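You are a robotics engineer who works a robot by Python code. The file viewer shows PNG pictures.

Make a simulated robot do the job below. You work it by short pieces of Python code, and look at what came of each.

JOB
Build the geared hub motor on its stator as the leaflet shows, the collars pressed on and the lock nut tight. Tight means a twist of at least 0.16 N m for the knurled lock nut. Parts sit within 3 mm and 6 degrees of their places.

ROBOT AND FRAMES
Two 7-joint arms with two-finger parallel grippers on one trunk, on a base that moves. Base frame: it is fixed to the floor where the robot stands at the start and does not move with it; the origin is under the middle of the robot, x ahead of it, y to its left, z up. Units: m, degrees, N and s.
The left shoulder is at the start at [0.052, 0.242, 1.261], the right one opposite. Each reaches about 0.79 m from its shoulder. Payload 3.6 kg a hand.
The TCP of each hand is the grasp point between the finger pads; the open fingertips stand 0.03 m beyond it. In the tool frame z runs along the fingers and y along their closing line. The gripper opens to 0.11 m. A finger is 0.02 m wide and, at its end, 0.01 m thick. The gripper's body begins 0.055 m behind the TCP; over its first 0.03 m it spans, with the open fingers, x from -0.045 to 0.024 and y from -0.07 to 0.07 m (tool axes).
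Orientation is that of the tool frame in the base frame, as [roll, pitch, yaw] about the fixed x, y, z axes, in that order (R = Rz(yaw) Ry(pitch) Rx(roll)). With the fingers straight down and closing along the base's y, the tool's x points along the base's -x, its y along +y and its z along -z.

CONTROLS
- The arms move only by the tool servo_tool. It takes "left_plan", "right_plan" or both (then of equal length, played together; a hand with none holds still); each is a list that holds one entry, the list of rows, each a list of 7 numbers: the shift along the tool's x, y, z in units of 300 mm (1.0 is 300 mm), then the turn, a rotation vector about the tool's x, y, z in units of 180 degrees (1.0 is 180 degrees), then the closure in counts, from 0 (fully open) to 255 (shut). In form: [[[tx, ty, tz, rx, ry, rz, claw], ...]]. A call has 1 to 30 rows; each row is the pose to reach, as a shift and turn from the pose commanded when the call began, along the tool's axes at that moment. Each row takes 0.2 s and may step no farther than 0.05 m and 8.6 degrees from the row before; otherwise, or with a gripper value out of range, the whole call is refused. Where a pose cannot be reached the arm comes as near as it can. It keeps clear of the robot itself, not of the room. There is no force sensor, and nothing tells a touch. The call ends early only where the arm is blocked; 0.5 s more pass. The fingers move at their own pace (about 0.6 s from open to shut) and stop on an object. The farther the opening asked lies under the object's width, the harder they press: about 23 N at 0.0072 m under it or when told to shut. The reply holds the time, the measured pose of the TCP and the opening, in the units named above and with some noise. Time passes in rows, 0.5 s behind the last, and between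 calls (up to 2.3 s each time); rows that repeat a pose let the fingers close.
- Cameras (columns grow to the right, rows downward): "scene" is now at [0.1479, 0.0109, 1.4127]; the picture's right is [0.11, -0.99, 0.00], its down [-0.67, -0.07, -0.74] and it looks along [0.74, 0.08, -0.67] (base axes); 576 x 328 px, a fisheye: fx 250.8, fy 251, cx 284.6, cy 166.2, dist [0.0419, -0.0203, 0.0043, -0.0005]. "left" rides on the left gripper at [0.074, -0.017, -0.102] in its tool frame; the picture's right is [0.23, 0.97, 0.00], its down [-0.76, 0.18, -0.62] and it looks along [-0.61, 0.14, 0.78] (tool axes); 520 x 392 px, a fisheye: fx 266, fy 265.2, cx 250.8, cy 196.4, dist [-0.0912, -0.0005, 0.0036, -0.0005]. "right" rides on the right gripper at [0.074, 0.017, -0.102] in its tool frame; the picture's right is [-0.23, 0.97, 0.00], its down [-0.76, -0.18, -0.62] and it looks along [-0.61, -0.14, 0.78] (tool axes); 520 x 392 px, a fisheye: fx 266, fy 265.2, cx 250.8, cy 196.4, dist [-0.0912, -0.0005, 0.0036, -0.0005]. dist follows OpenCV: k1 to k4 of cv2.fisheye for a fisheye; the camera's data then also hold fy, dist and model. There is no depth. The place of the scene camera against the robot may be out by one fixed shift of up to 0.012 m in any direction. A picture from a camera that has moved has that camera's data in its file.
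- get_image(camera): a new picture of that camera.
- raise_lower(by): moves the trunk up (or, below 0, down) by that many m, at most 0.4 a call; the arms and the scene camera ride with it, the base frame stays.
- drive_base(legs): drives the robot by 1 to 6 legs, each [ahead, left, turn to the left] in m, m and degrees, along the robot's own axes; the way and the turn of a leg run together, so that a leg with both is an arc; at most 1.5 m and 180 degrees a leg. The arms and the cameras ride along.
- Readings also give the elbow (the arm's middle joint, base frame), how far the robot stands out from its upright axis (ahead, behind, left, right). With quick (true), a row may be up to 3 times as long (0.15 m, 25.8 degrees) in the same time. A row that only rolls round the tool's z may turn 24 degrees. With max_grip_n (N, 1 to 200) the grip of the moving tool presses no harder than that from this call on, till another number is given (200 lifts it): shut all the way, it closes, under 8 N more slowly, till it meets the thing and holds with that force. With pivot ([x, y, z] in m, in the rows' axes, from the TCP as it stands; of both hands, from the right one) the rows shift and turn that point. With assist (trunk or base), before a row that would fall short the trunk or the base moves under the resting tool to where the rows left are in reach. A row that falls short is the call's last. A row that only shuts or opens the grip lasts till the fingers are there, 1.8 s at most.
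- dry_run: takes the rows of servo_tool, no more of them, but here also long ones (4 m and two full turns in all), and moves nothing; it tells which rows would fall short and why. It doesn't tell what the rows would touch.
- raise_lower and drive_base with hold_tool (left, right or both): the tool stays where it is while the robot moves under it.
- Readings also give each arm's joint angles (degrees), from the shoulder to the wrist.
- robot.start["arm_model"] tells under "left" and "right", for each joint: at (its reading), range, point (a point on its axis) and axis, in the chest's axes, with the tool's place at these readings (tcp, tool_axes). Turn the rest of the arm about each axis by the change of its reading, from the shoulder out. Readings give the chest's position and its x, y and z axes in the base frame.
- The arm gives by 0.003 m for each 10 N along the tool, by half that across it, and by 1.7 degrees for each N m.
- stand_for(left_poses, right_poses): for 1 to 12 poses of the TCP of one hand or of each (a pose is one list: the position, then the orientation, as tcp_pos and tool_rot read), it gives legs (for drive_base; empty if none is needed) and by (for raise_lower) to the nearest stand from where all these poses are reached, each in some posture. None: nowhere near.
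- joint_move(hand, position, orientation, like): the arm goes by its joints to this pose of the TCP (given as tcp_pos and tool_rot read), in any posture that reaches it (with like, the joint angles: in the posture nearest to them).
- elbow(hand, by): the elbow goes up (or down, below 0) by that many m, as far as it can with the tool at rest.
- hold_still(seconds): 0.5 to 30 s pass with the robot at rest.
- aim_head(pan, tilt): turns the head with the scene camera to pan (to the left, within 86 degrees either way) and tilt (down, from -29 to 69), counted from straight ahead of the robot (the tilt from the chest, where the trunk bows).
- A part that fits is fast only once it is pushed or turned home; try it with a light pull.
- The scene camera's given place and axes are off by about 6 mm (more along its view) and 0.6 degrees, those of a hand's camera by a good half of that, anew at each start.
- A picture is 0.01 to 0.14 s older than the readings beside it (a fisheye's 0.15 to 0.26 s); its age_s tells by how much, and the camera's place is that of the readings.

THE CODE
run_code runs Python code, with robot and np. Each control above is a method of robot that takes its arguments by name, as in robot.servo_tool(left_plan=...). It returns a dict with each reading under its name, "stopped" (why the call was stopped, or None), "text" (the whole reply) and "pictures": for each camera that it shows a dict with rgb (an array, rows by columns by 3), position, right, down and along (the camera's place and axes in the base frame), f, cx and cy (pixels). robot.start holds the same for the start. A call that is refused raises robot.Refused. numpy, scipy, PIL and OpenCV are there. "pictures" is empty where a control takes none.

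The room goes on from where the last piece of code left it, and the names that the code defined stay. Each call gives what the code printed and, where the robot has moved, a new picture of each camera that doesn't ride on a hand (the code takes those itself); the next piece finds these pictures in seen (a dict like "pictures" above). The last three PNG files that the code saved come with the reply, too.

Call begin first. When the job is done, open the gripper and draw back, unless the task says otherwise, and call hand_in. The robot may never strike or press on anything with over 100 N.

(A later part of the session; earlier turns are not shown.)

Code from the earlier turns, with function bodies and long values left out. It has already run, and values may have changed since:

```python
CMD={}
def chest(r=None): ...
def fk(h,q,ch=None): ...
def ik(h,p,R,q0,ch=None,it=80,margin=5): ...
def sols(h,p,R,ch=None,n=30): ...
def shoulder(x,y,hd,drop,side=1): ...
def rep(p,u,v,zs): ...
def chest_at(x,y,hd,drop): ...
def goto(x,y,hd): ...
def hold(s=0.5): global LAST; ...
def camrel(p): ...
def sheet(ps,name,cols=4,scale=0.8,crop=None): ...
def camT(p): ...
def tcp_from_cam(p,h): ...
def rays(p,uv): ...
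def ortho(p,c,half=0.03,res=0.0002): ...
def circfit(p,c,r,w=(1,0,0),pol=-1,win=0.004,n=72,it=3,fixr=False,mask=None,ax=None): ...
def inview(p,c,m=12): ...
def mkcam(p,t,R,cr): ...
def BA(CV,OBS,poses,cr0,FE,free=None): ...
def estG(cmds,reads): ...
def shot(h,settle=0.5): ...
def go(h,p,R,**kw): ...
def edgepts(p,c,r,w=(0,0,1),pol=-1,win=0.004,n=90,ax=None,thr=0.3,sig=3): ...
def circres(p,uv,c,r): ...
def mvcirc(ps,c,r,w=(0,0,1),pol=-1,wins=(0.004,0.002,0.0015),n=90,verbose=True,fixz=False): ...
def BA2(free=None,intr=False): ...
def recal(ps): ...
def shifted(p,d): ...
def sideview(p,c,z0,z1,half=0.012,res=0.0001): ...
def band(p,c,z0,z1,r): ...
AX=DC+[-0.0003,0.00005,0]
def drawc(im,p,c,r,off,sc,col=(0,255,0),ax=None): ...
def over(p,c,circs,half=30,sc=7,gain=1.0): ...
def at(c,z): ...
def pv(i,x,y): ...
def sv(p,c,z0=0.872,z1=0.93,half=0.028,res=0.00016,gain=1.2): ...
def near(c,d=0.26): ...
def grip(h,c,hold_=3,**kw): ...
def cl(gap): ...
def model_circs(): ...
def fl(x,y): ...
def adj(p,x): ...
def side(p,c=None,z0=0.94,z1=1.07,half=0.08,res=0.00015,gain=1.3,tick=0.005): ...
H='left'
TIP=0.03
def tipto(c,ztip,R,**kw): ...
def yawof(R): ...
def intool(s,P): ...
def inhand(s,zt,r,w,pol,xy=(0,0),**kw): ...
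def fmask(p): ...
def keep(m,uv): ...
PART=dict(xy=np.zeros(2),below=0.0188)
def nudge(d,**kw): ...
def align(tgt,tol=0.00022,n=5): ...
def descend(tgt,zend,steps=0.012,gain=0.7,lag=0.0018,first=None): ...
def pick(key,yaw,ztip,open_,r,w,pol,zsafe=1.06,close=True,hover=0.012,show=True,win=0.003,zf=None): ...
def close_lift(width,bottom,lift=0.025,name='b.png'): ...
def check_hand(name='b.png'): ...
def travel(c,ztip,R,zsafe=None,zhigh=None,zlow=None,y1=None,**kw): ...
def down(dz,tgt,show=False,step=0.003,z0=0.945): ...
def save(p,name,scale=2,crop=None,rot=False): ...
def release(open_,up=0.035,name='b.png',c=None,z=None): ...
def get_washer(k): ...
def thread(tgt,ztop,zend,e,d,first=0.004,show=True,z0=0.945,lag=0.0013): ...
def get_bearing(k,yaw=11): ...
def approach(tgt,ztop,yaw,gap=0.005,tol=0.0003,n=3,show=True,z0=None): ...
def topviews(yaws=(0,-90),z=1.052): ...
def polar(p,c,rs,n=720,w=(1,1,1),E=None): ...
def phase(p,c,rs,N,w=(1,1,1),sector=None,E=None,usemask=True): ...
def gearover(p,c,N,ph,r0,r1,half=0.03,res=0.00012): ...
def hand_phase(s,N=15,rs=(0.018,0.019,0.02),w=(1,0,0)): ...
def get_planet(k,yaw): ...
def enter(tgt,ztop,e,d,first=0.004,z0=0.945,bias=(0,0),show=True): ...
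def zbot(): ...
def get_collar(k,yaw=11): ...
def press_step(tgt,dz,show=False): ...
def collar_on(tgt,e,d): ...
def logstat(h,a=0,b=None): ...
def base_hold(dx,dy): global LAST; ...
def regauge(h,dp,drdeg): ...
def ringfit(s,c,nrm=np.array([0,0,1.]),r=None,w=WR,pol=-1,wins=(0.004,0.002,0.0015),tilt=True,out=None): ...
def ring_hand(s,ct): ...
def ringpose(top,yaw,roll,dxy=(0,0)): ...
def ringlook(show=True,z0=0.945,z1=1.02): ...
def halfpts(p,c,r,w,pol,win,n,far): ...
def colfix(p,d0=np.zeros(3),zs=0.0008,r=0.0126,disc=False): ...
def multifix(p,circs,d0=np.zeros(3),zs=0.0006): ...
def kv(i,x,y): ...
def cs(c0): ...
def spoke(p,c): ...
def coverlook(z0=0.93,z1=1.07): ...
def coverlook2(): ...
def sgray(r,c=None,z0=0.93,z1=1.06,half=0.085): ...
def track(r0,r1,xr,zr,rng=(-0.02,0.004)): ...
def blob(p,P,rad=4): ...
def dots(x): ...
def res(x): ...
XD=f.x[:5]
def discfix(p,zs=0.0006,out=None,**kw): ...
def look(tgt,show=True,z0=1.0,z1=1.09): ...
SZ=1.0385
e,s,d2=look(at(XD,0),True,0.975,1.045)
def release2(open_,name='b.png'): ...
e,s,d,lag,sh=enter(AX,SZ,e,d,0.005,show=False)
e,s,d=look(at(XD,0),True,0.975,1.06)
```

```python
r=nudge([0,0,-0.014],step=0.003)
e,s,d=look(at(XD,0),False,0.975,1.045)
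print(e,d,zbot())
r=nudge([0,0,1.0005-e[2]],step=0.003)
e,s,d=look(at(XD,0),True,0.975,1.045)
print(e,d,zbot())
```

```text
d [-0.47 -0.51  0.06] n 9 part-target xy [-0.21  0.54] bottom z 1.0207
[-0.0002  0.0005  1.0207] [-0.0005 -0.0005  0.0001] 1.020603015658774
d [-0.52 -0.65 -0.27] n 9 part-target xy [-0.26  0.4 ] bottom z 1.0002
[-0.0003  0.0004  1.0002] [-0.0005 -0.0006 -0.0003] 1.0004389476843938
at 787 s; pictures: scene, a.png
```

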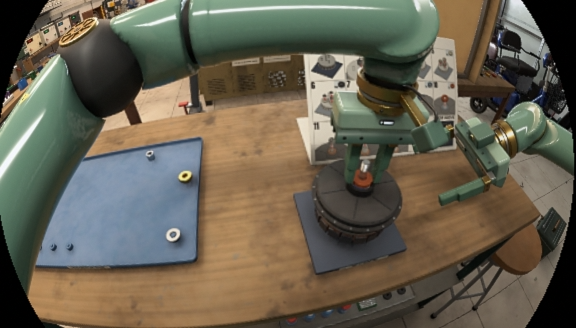

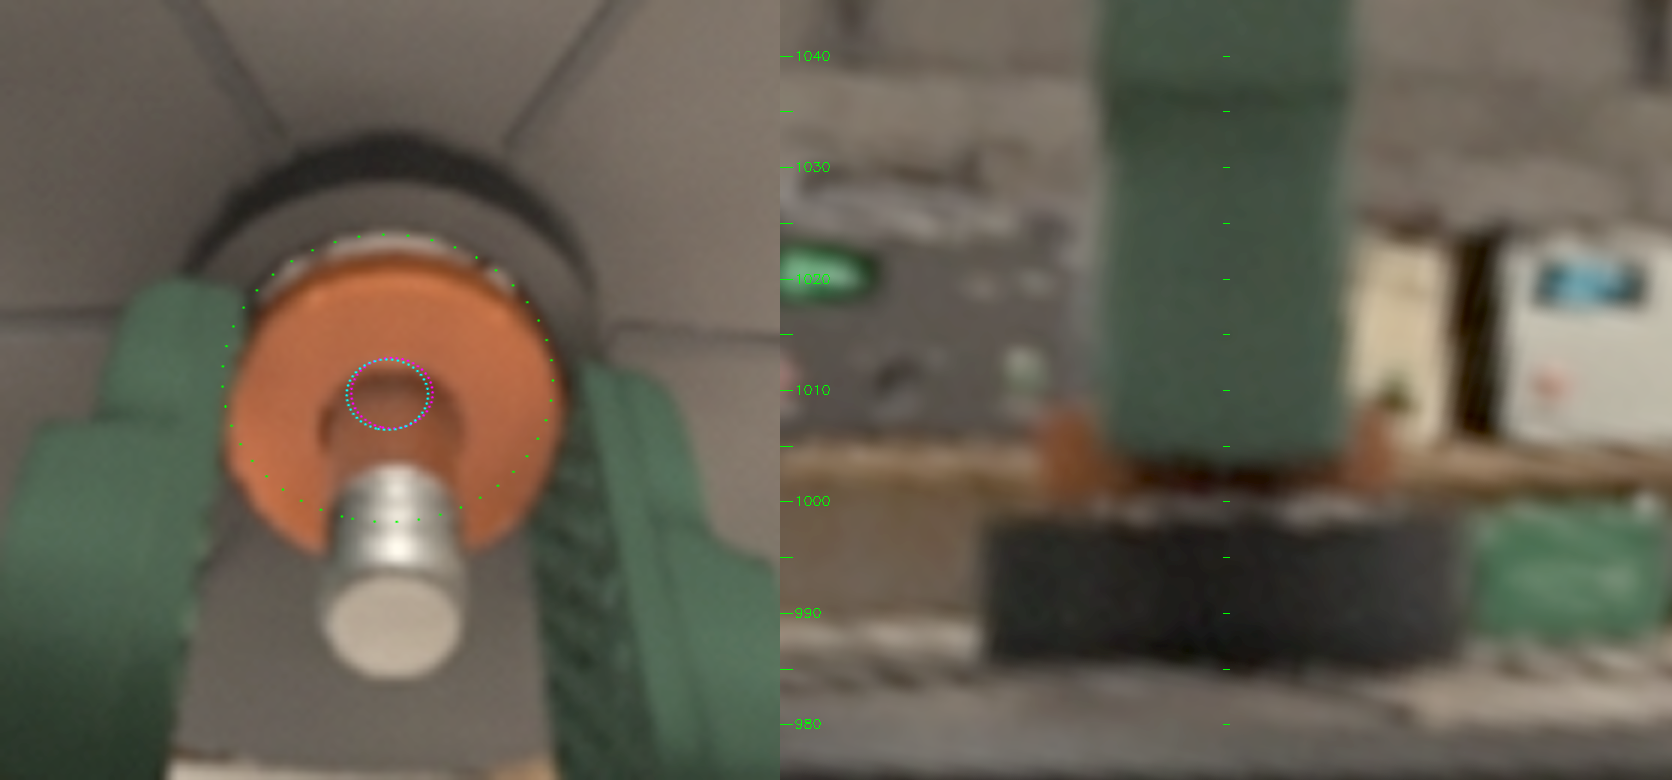

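```python
r=nudge([0,0,-0.003],step=0.001)
e,s,d=look(at(XD,0),False,0.975,1.045)
print(e,d,zbot())
r=nudge([0,0,-0.0018],step=0.001)
e,s,d=look(at(XD,0),True,0.975,1.045)
print(e,d,zbot())
```

```text
d [-0.17 -0.87 -0.49] n 9 part-target xy [0.08 0.18] bottom z 0.9969
[0.0001 0.0002 0.9969] [-0.0002 -0.0009 -0.0005] 0.9974389476843939
d [-0.3  -0.9   0.12] n 9 part-target xy [-0.04  0.14] bottom z 0.9958
[-0.      0.0001  0.9958] [-0.0003 -0.0009  0.0001] 0.9956389476843939
at 789 s; pictures: scene, a.png
```

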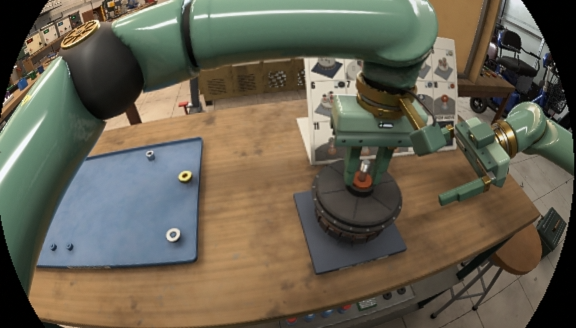

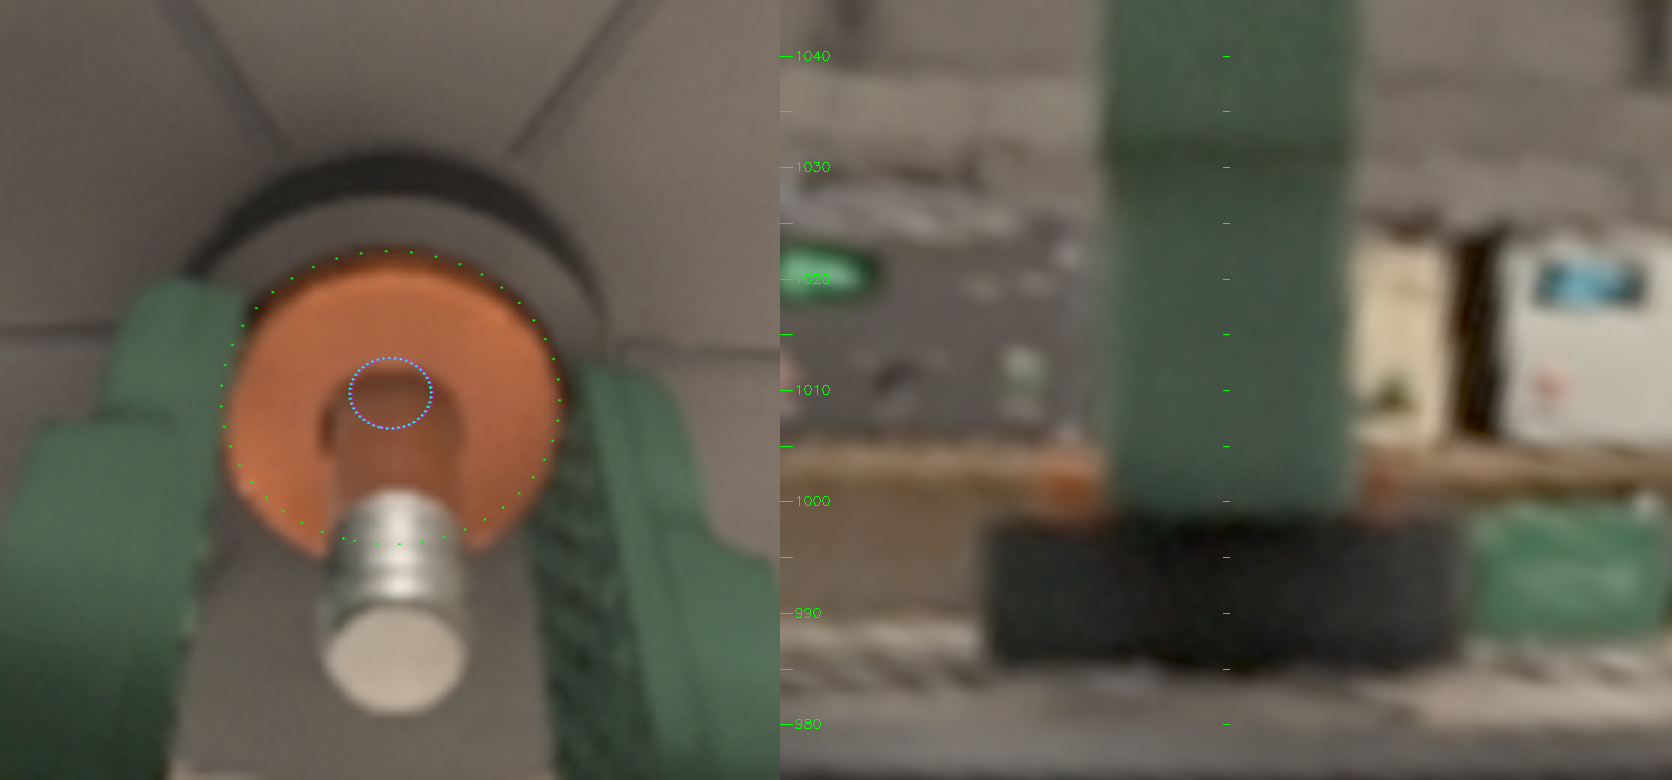

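```python
release2(0.042)
```

```text
at 793 s; pictures: scene, b.png
```

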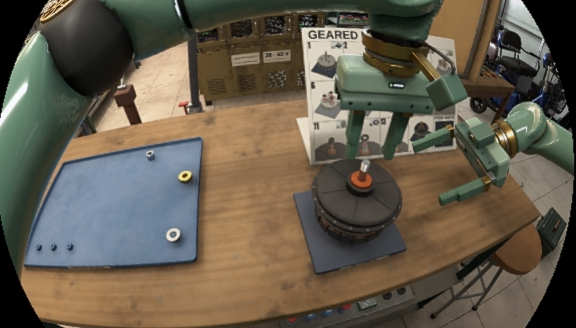

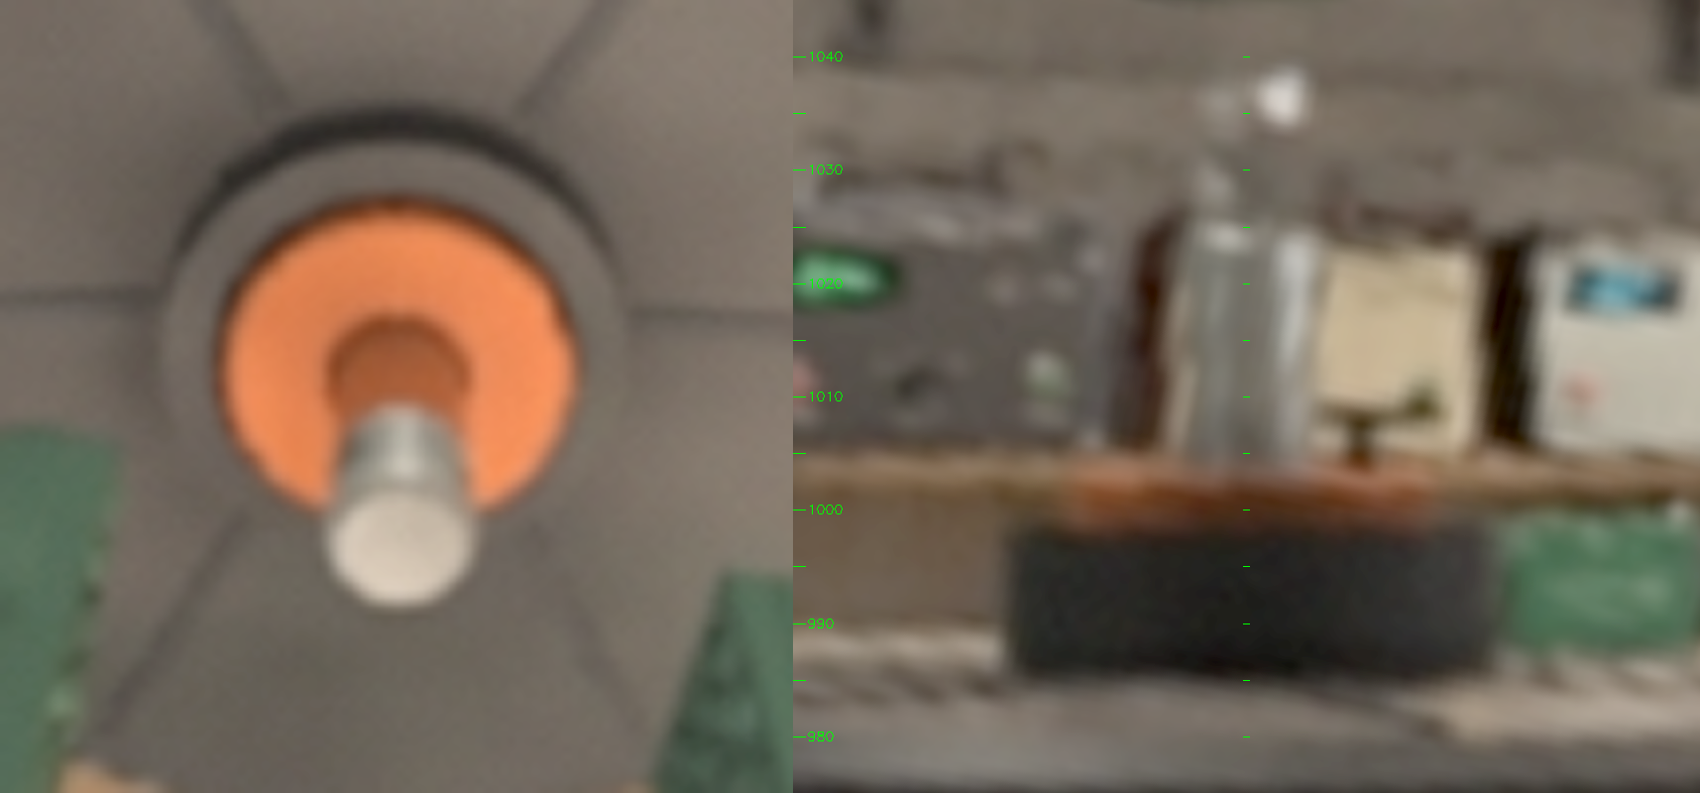

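```python
s=pick('spacer',11,0.8905,0.034,0.0063,(1,0,0),+1)
```

```text
see [-1.24  0.49 42.  ] 6.4 1.0
see [ 0.66  0.9  33.  ] 6.4 0.83
see [ 0.27 -0.22 18.72] 6.43 0.94 gap 0.0342
at 800 s; pictures: scene, a.png
```

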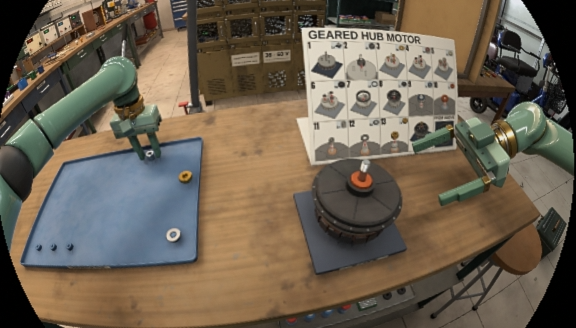

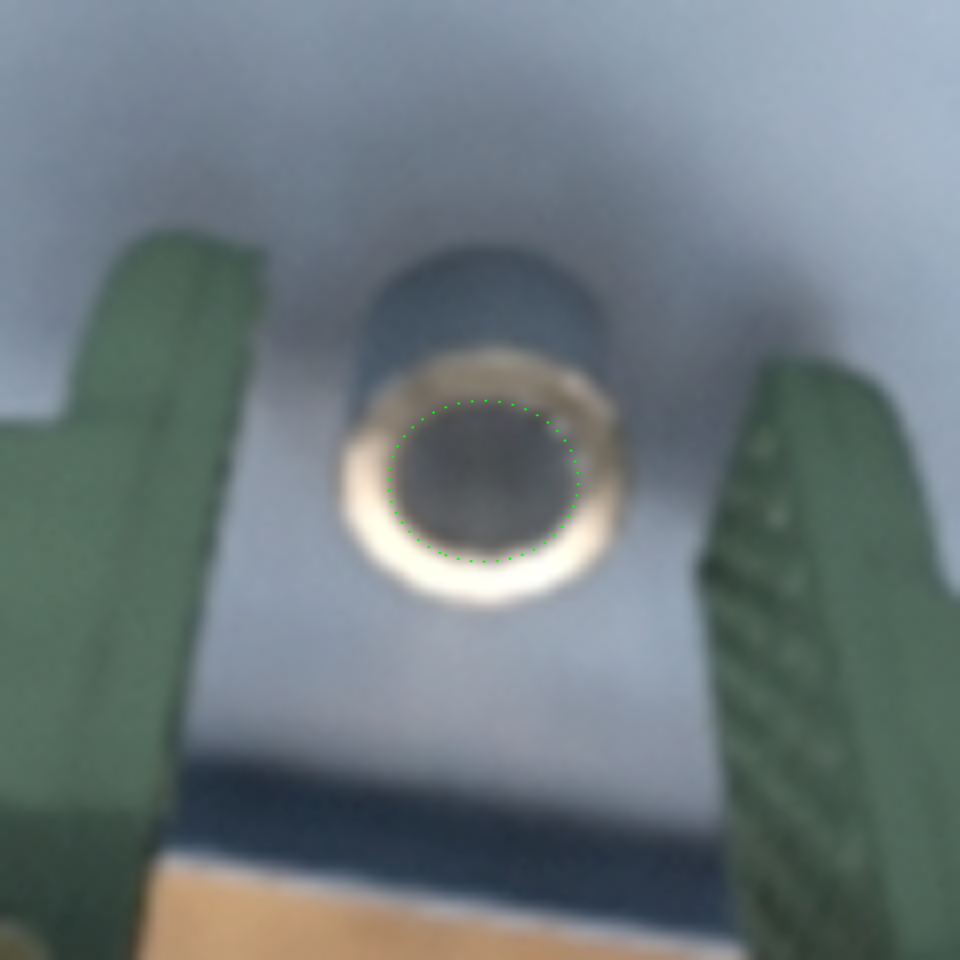

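```python
s,f=close_lift(0.020,0.8845)
```

```text
gap 0.0188
in hand [-0.73 -0.09 18.72] 5.81 0.6 gap 0.0188 below 0.006
at 804 s; pictures: scene, b.png
```

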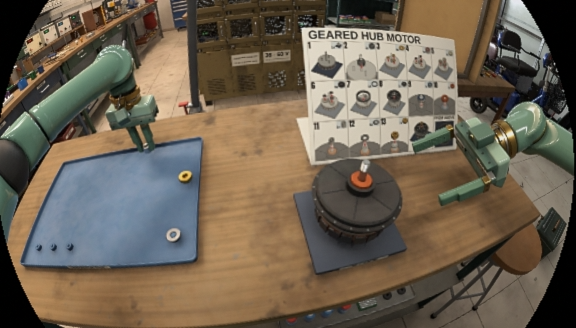

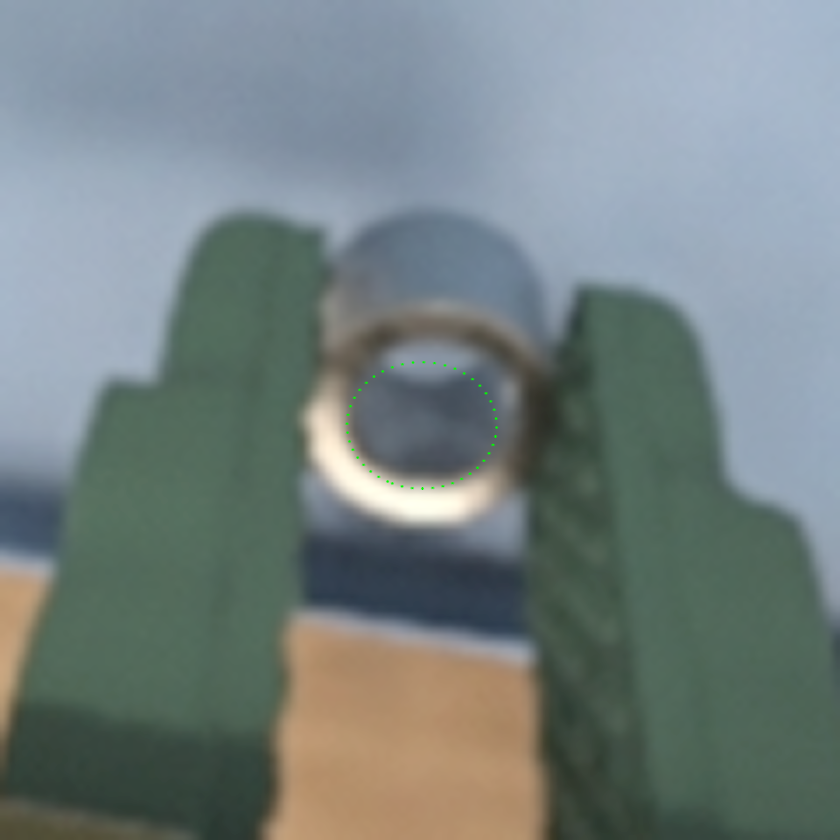

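```python
t,R=s['cmd']
def cc(xy,z): return t+R.apply([xy[0],xy[1],z])
xy=(0.0002,0.0002)
save(over(s,cc(xy,0.0187),[(cc(xy,0.0187),0.0064),(cc(xy,0.0187),0.0098),(cc(xy,0.036),0.0098)],40,12,1.3),'a.png',1)
```

```text
at 804 s; pictures: a.png
```

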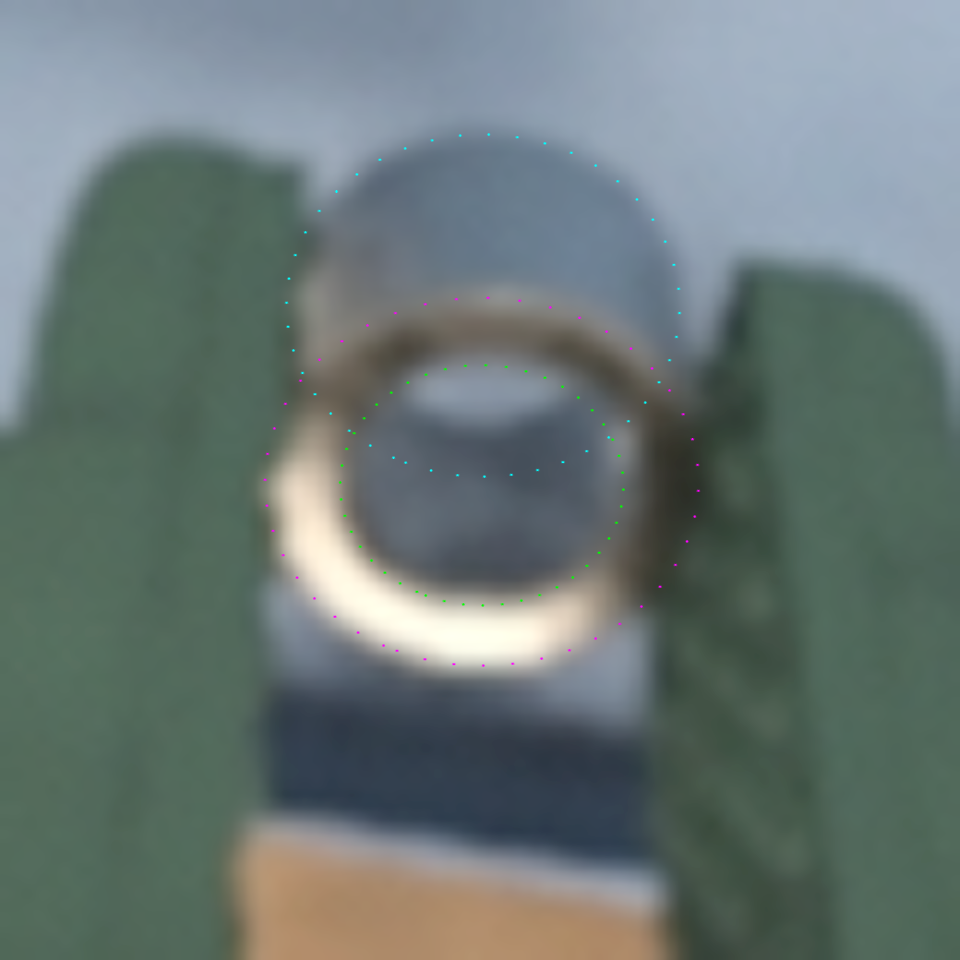

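```python
PART['xy']=np.array([0.0003,0.00025])
e,s,d=approach(AX,SZ,0)
```

```text
d [-0.31 -0.81  0.06] n 9 part-target xy [-0.31 -0.81] bottom z 1.0436
d [-0.63 -1.5   0.02] n 9 part-target xy [-0.32 -0.69] bottom z 1.0427
d [-0.26 -1.18  0.12] n 9 part-target xy [ 0.21 -0.02] bottom z 1.042
d [-0.53 -1.44  0.33] n 9 part-target xy [-0.14 -0.28] bottom z 1.0414
at 813 s; pictures: scene, a.png
```

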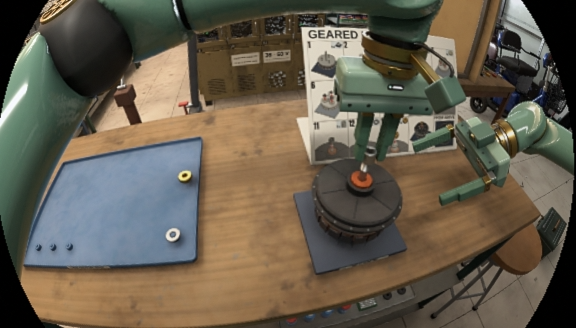

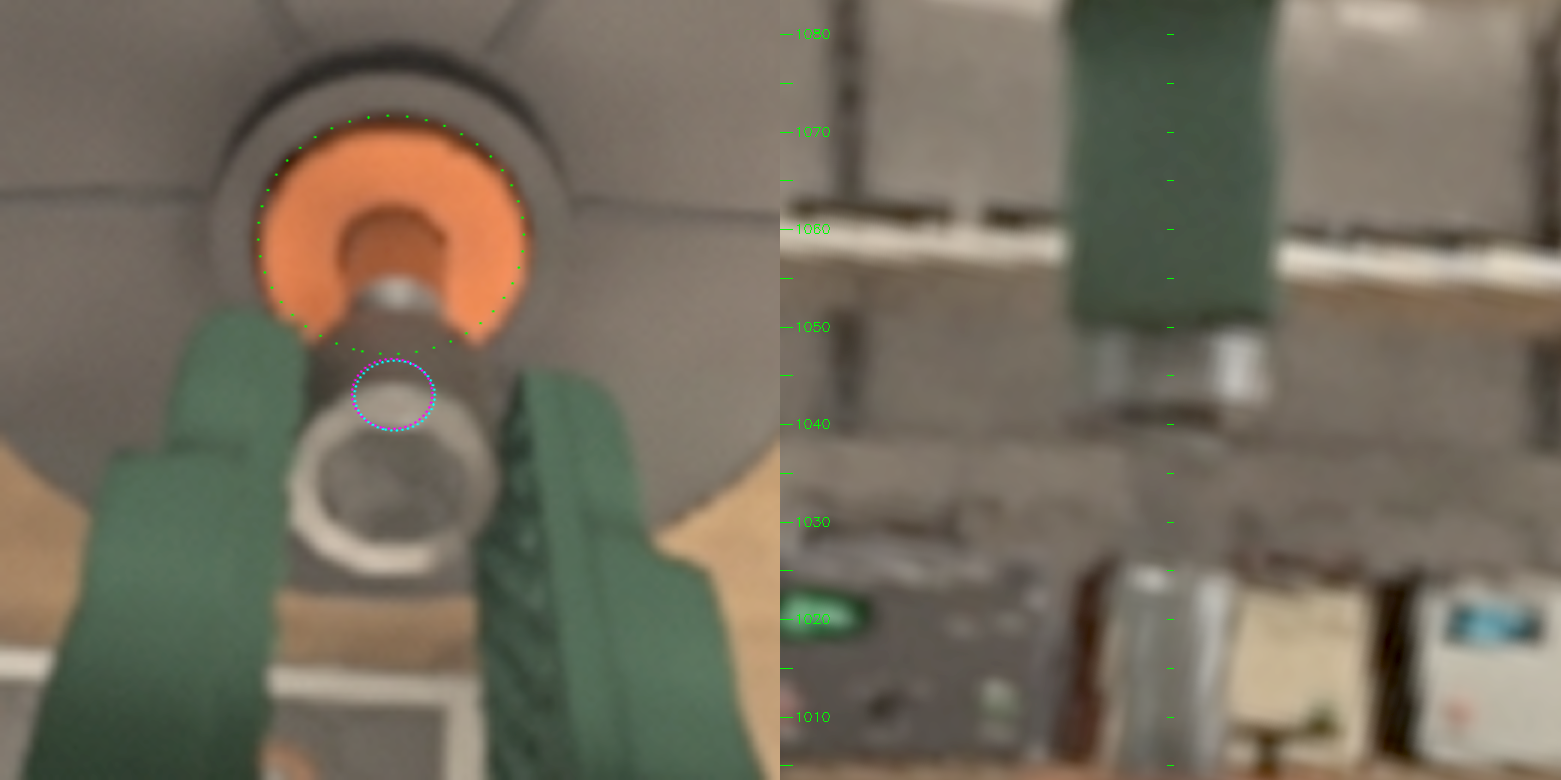

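```python
e,s,d,lag,sh=enter(AX,SZ,e,d,0.005,z0=1.0,show=True)
print(e,d,lag,sh,zbot())
```

```text
d [-0.43 -1.12 -0.48] n 9 part-target xy [0.01 0.12] bottom z 1.0385
d [-0.39 -1.25 -0.39] n 9 part-target xy [ 0.05 -0.08] bottom z 1.0336
lag 0.08 in-hand shift [-0.24  0.06] 0.75
[ 0.     -0.0001  0.0797] [-0.0004 -0.0012 -0.0004] 8.436370939403327e-05 0.00024867933141843054 1.0339688321219254
at 815 s; pictures: scene, a.png
```

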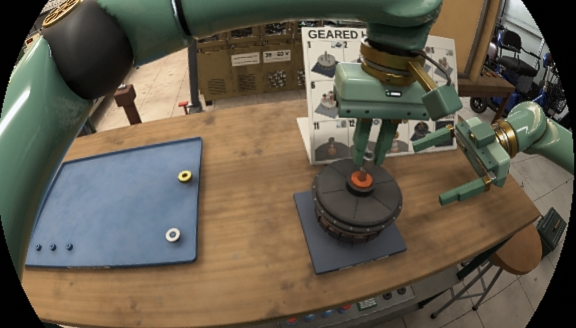

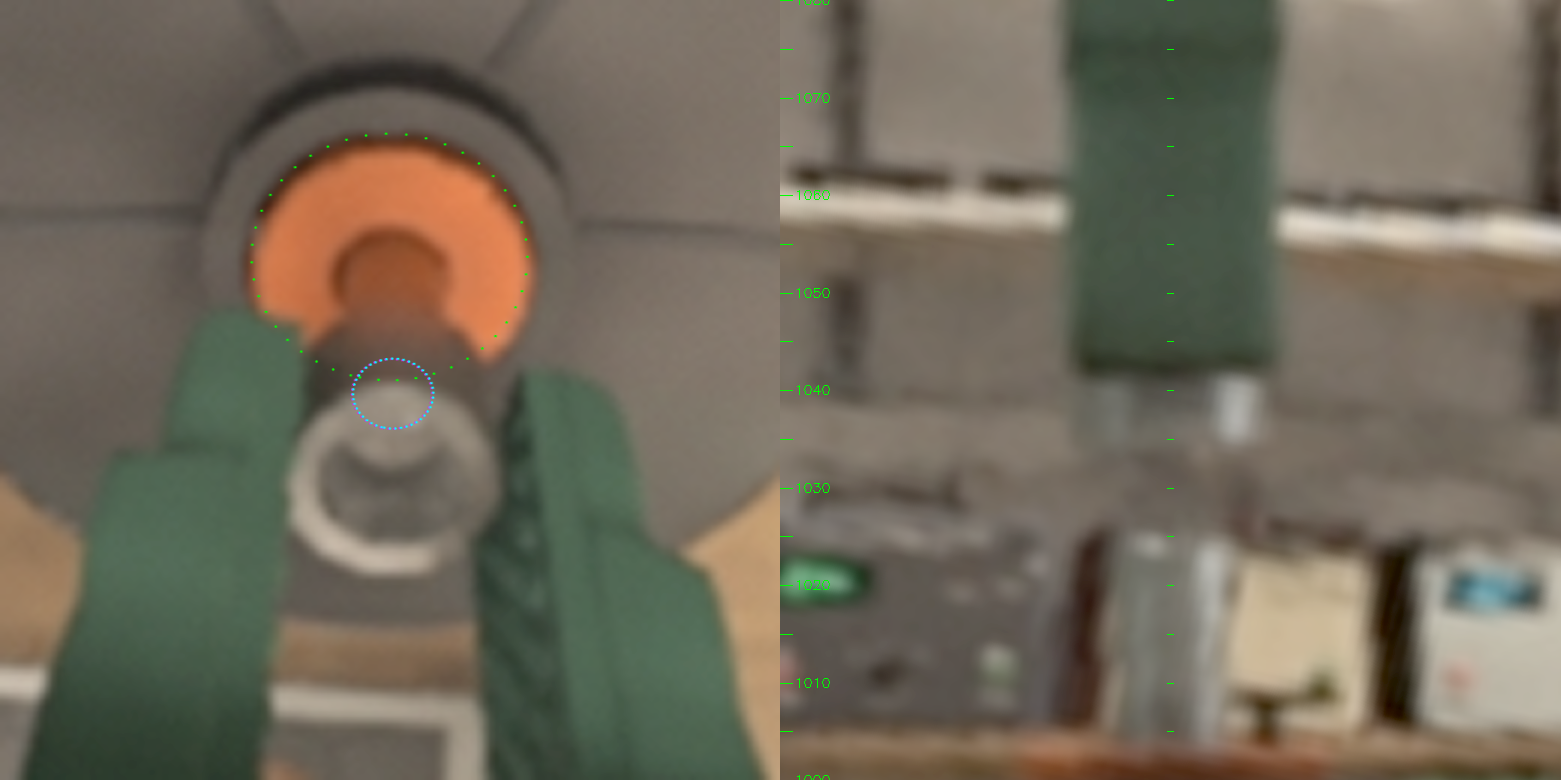

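```python
nudge([0,0,-0.012],step=0.003)
e,s,d=look(at(AX,0),False)
if d[2]<0.001:
    nudge([0,0,1.006-e[2]],step=0.003)
    e,s,d=look(at(AX,0),False)
    nudge([0,0,1.0032-zbot()],step=0.001)
    e,s,d=look(at(AX,0),True,0.975,1.045)
print(zbot())
```

```text
d [ 0.12 -1.19 -0.44] n 9 part-target xy [ 0.55 -0.02] bottom z 1.0215
d [-0.34 -1.09 -0.6 ] n 9 part-target xy [0.09 0.08] bottom z 1.0058
d [-0.41 -1.23  0.05] n 9 part-target xy [ 0.02 -0.06] bottom z 1.0033
1.0032
at 821 s; pictures: scene, a.png
```

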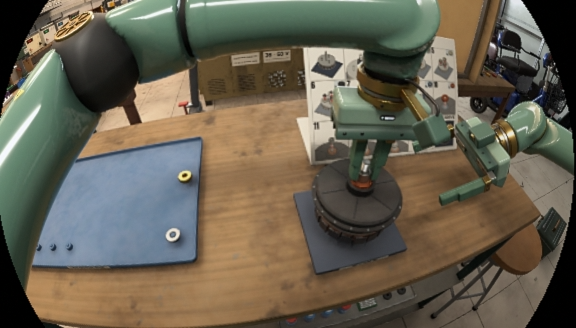

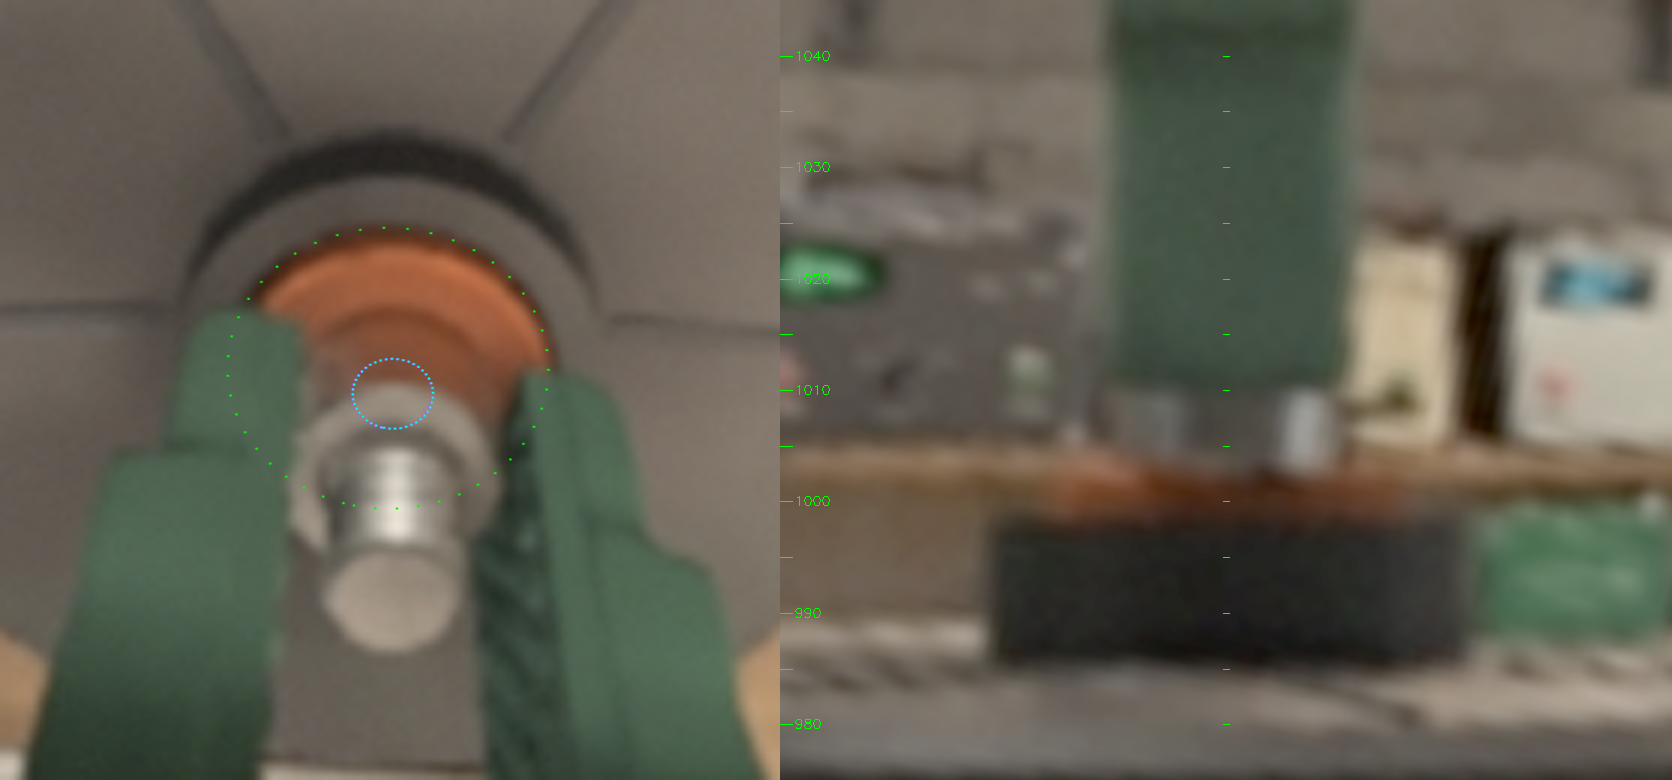

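```python
r0=shot('right',0)
for k in range(2):
    nudge([0,0,-0.002],step=0.001)
    e,s,d=look(at(AX,0),k==1,0.975,1.045); r1=shot('right',0)
    print(zbot(),'finger',track(r0,r1,(-0.014,0.014),(1.007,1.016)),'seal edge',track(r0,r1,(0.011,0.02),(0.997,1.004),rng=(-0.004,0.002)))
```

```text
d [-0.37 -1.28  2.04] n 9 part-target xy [ 0.06 -0.11] bottom z 1.0032
1.0012 finger (0.12, 0.13, 0.99) seal edge (-0.12, 0.0, 1.0)
d [-0.34 -1.33  3.92] n 9 part-target xy [ 0.09 -0.16] bottom z 1.0031
0.9992000000000001 finger (0.25, 0.0, 0.99) seal edge (0.0, 0.0, 0.99)
at 823 s; pictures: scene, a.png
```

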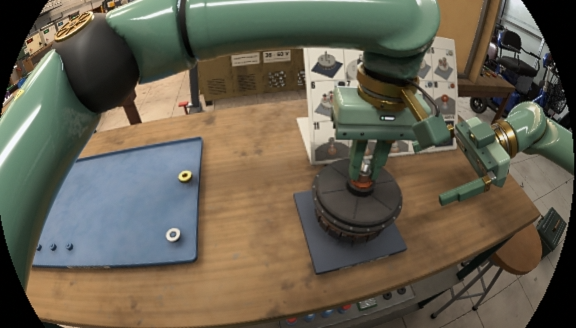

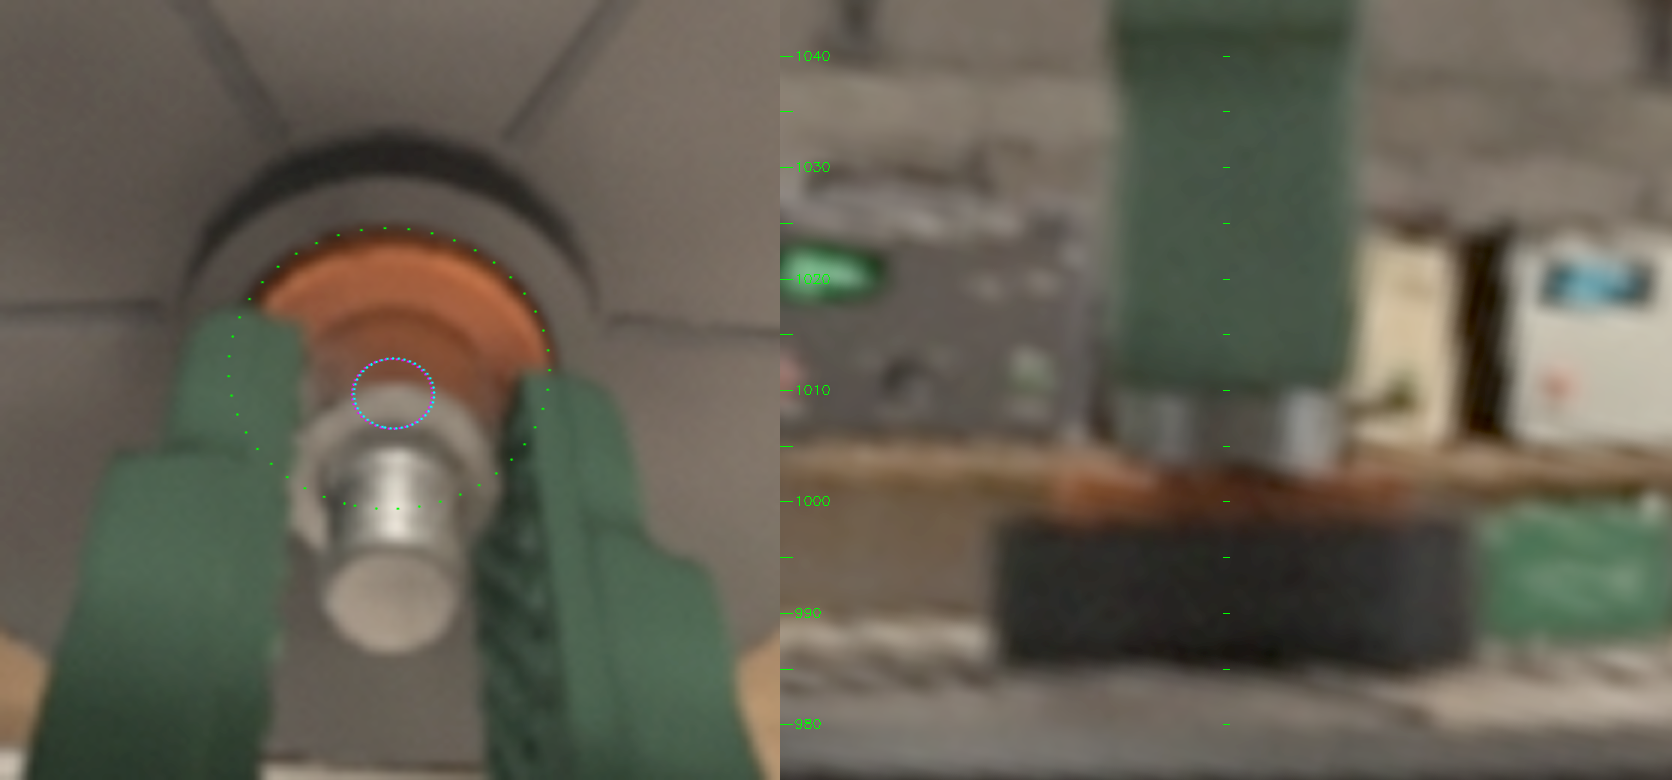

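```python
nudge([0,0,0.004],step=0.002)
sf=release2(0.034)
```

```text
at 827 s; pictures: scene, b.png
```

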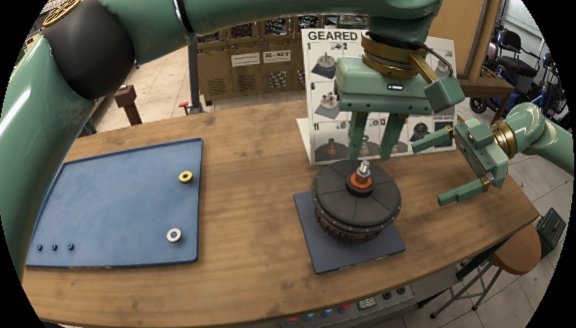

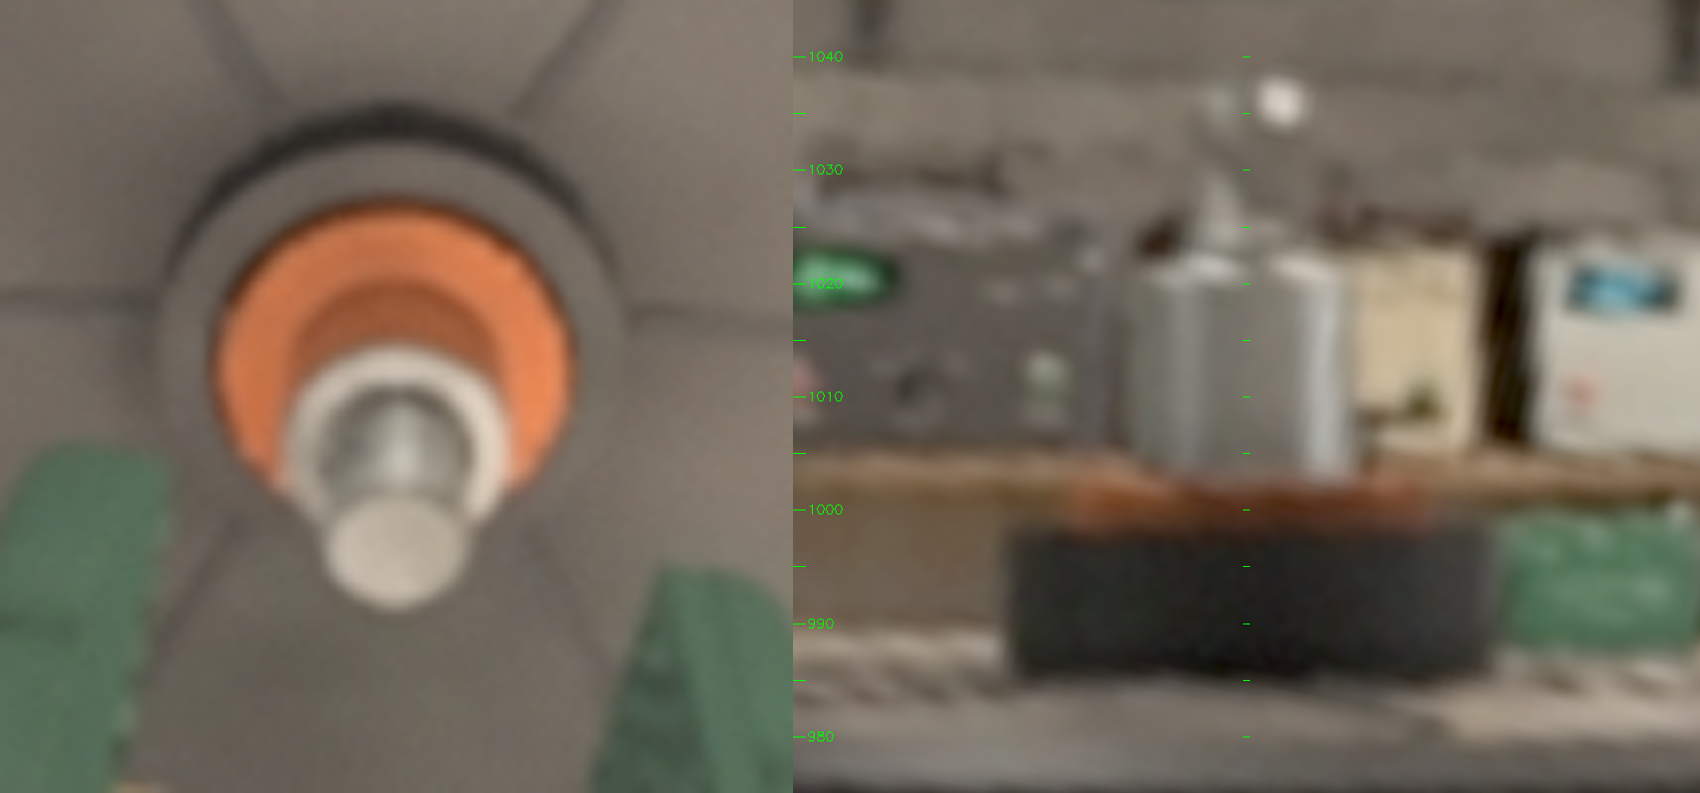

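```python
s=pick('gw',0,0.891,0.040,0.0135,(1,0,-0.7),-1)
```

```text
see [-0.76  1.49 42.  ] 13.52 1.0
see [ 0.1  -0.03 33.  ] 13.58 0.99
see [ 0.32  0.27 23.97] 13.63 1.0 gap 0.0398
at 834 s; pictures: scene, a.png
```

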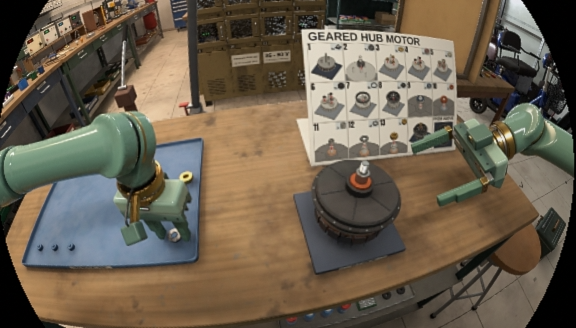

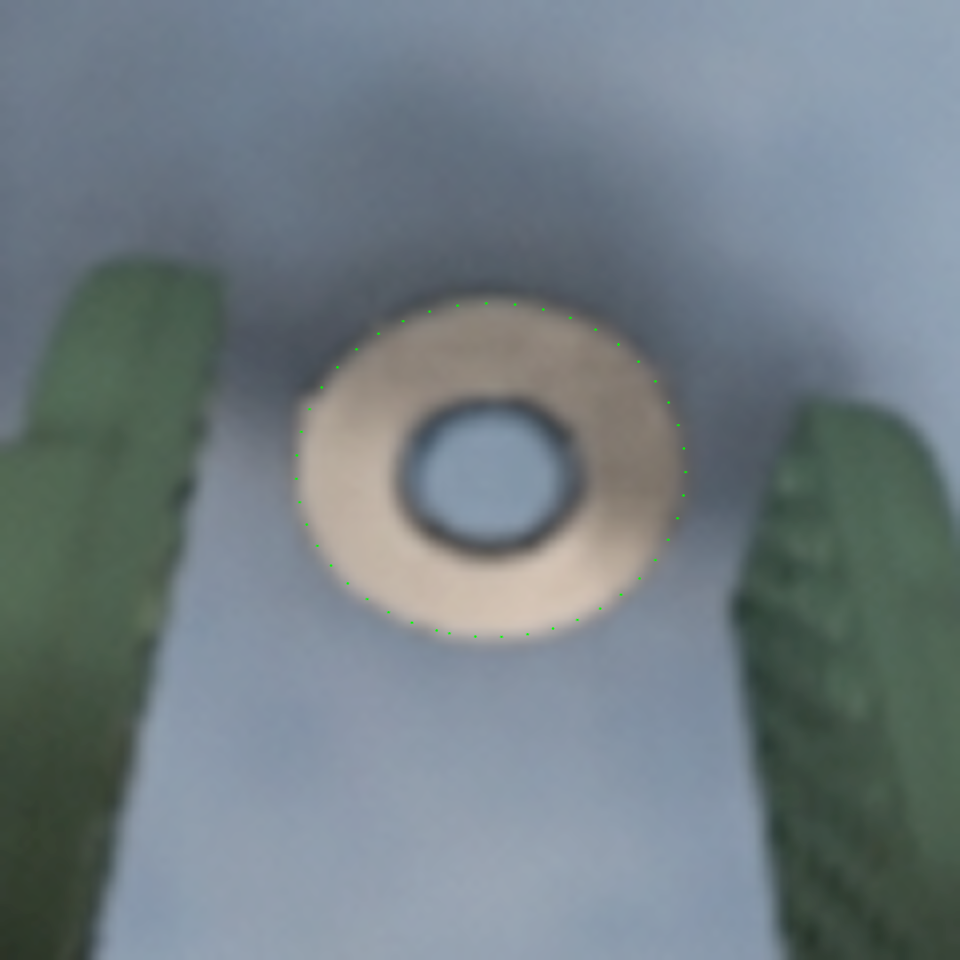

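```python
s,f=close_lift(0.028,0.894)
```

```text
gap 0.0265
in hand [ 0.57  0.13 23.97] 13.45 0.85 gap 0.0265 below -0.003
at 838 s; pictures: scene, b.png
```

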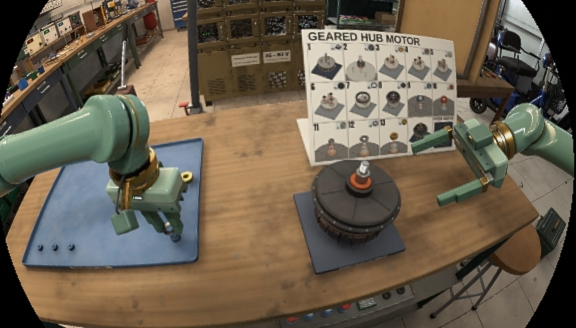

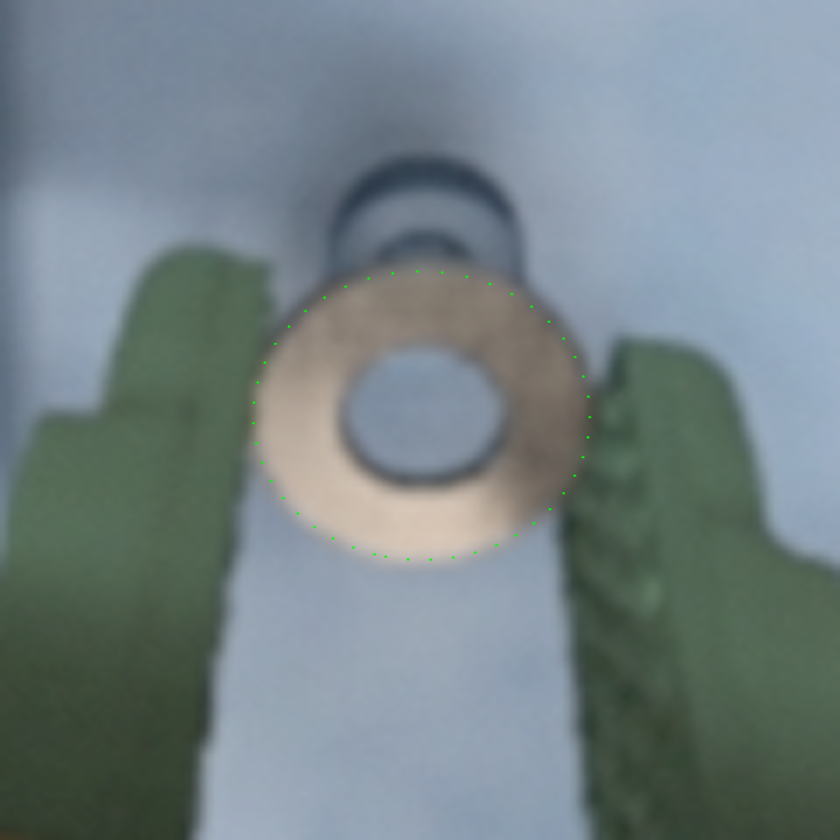

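```python
e,s,d=approach(AX,SZ,0)
f=inhand(s,PART['zt'],0.0135,(1,0,0),-1,xy=PART['xy'],win=0.0015); print(f['t'],f['r'],f['inl'])
```

```text
d [-0.56 -1.29 -0.05] n 9 part-target xy [-0.56 -1.29] bottom z 1.0435
d [-0.53 -0.81  0.28] n 9 part-target xy [0.03 0.48] bottom z 1.043
d [-0.93 -0.87  0.45] n 9 part-target xy [-0.39  0.18] bottom z 1.0424
d [-0.9  -0.32  0.11] n 9 part-target xy [-0.23  0.67] bottom z 1.0412
[0.0004 0.0002 0.024 ] 0.013474358840059928 0.9861111111111112
at 846 s; pictures: scene, a.png
```

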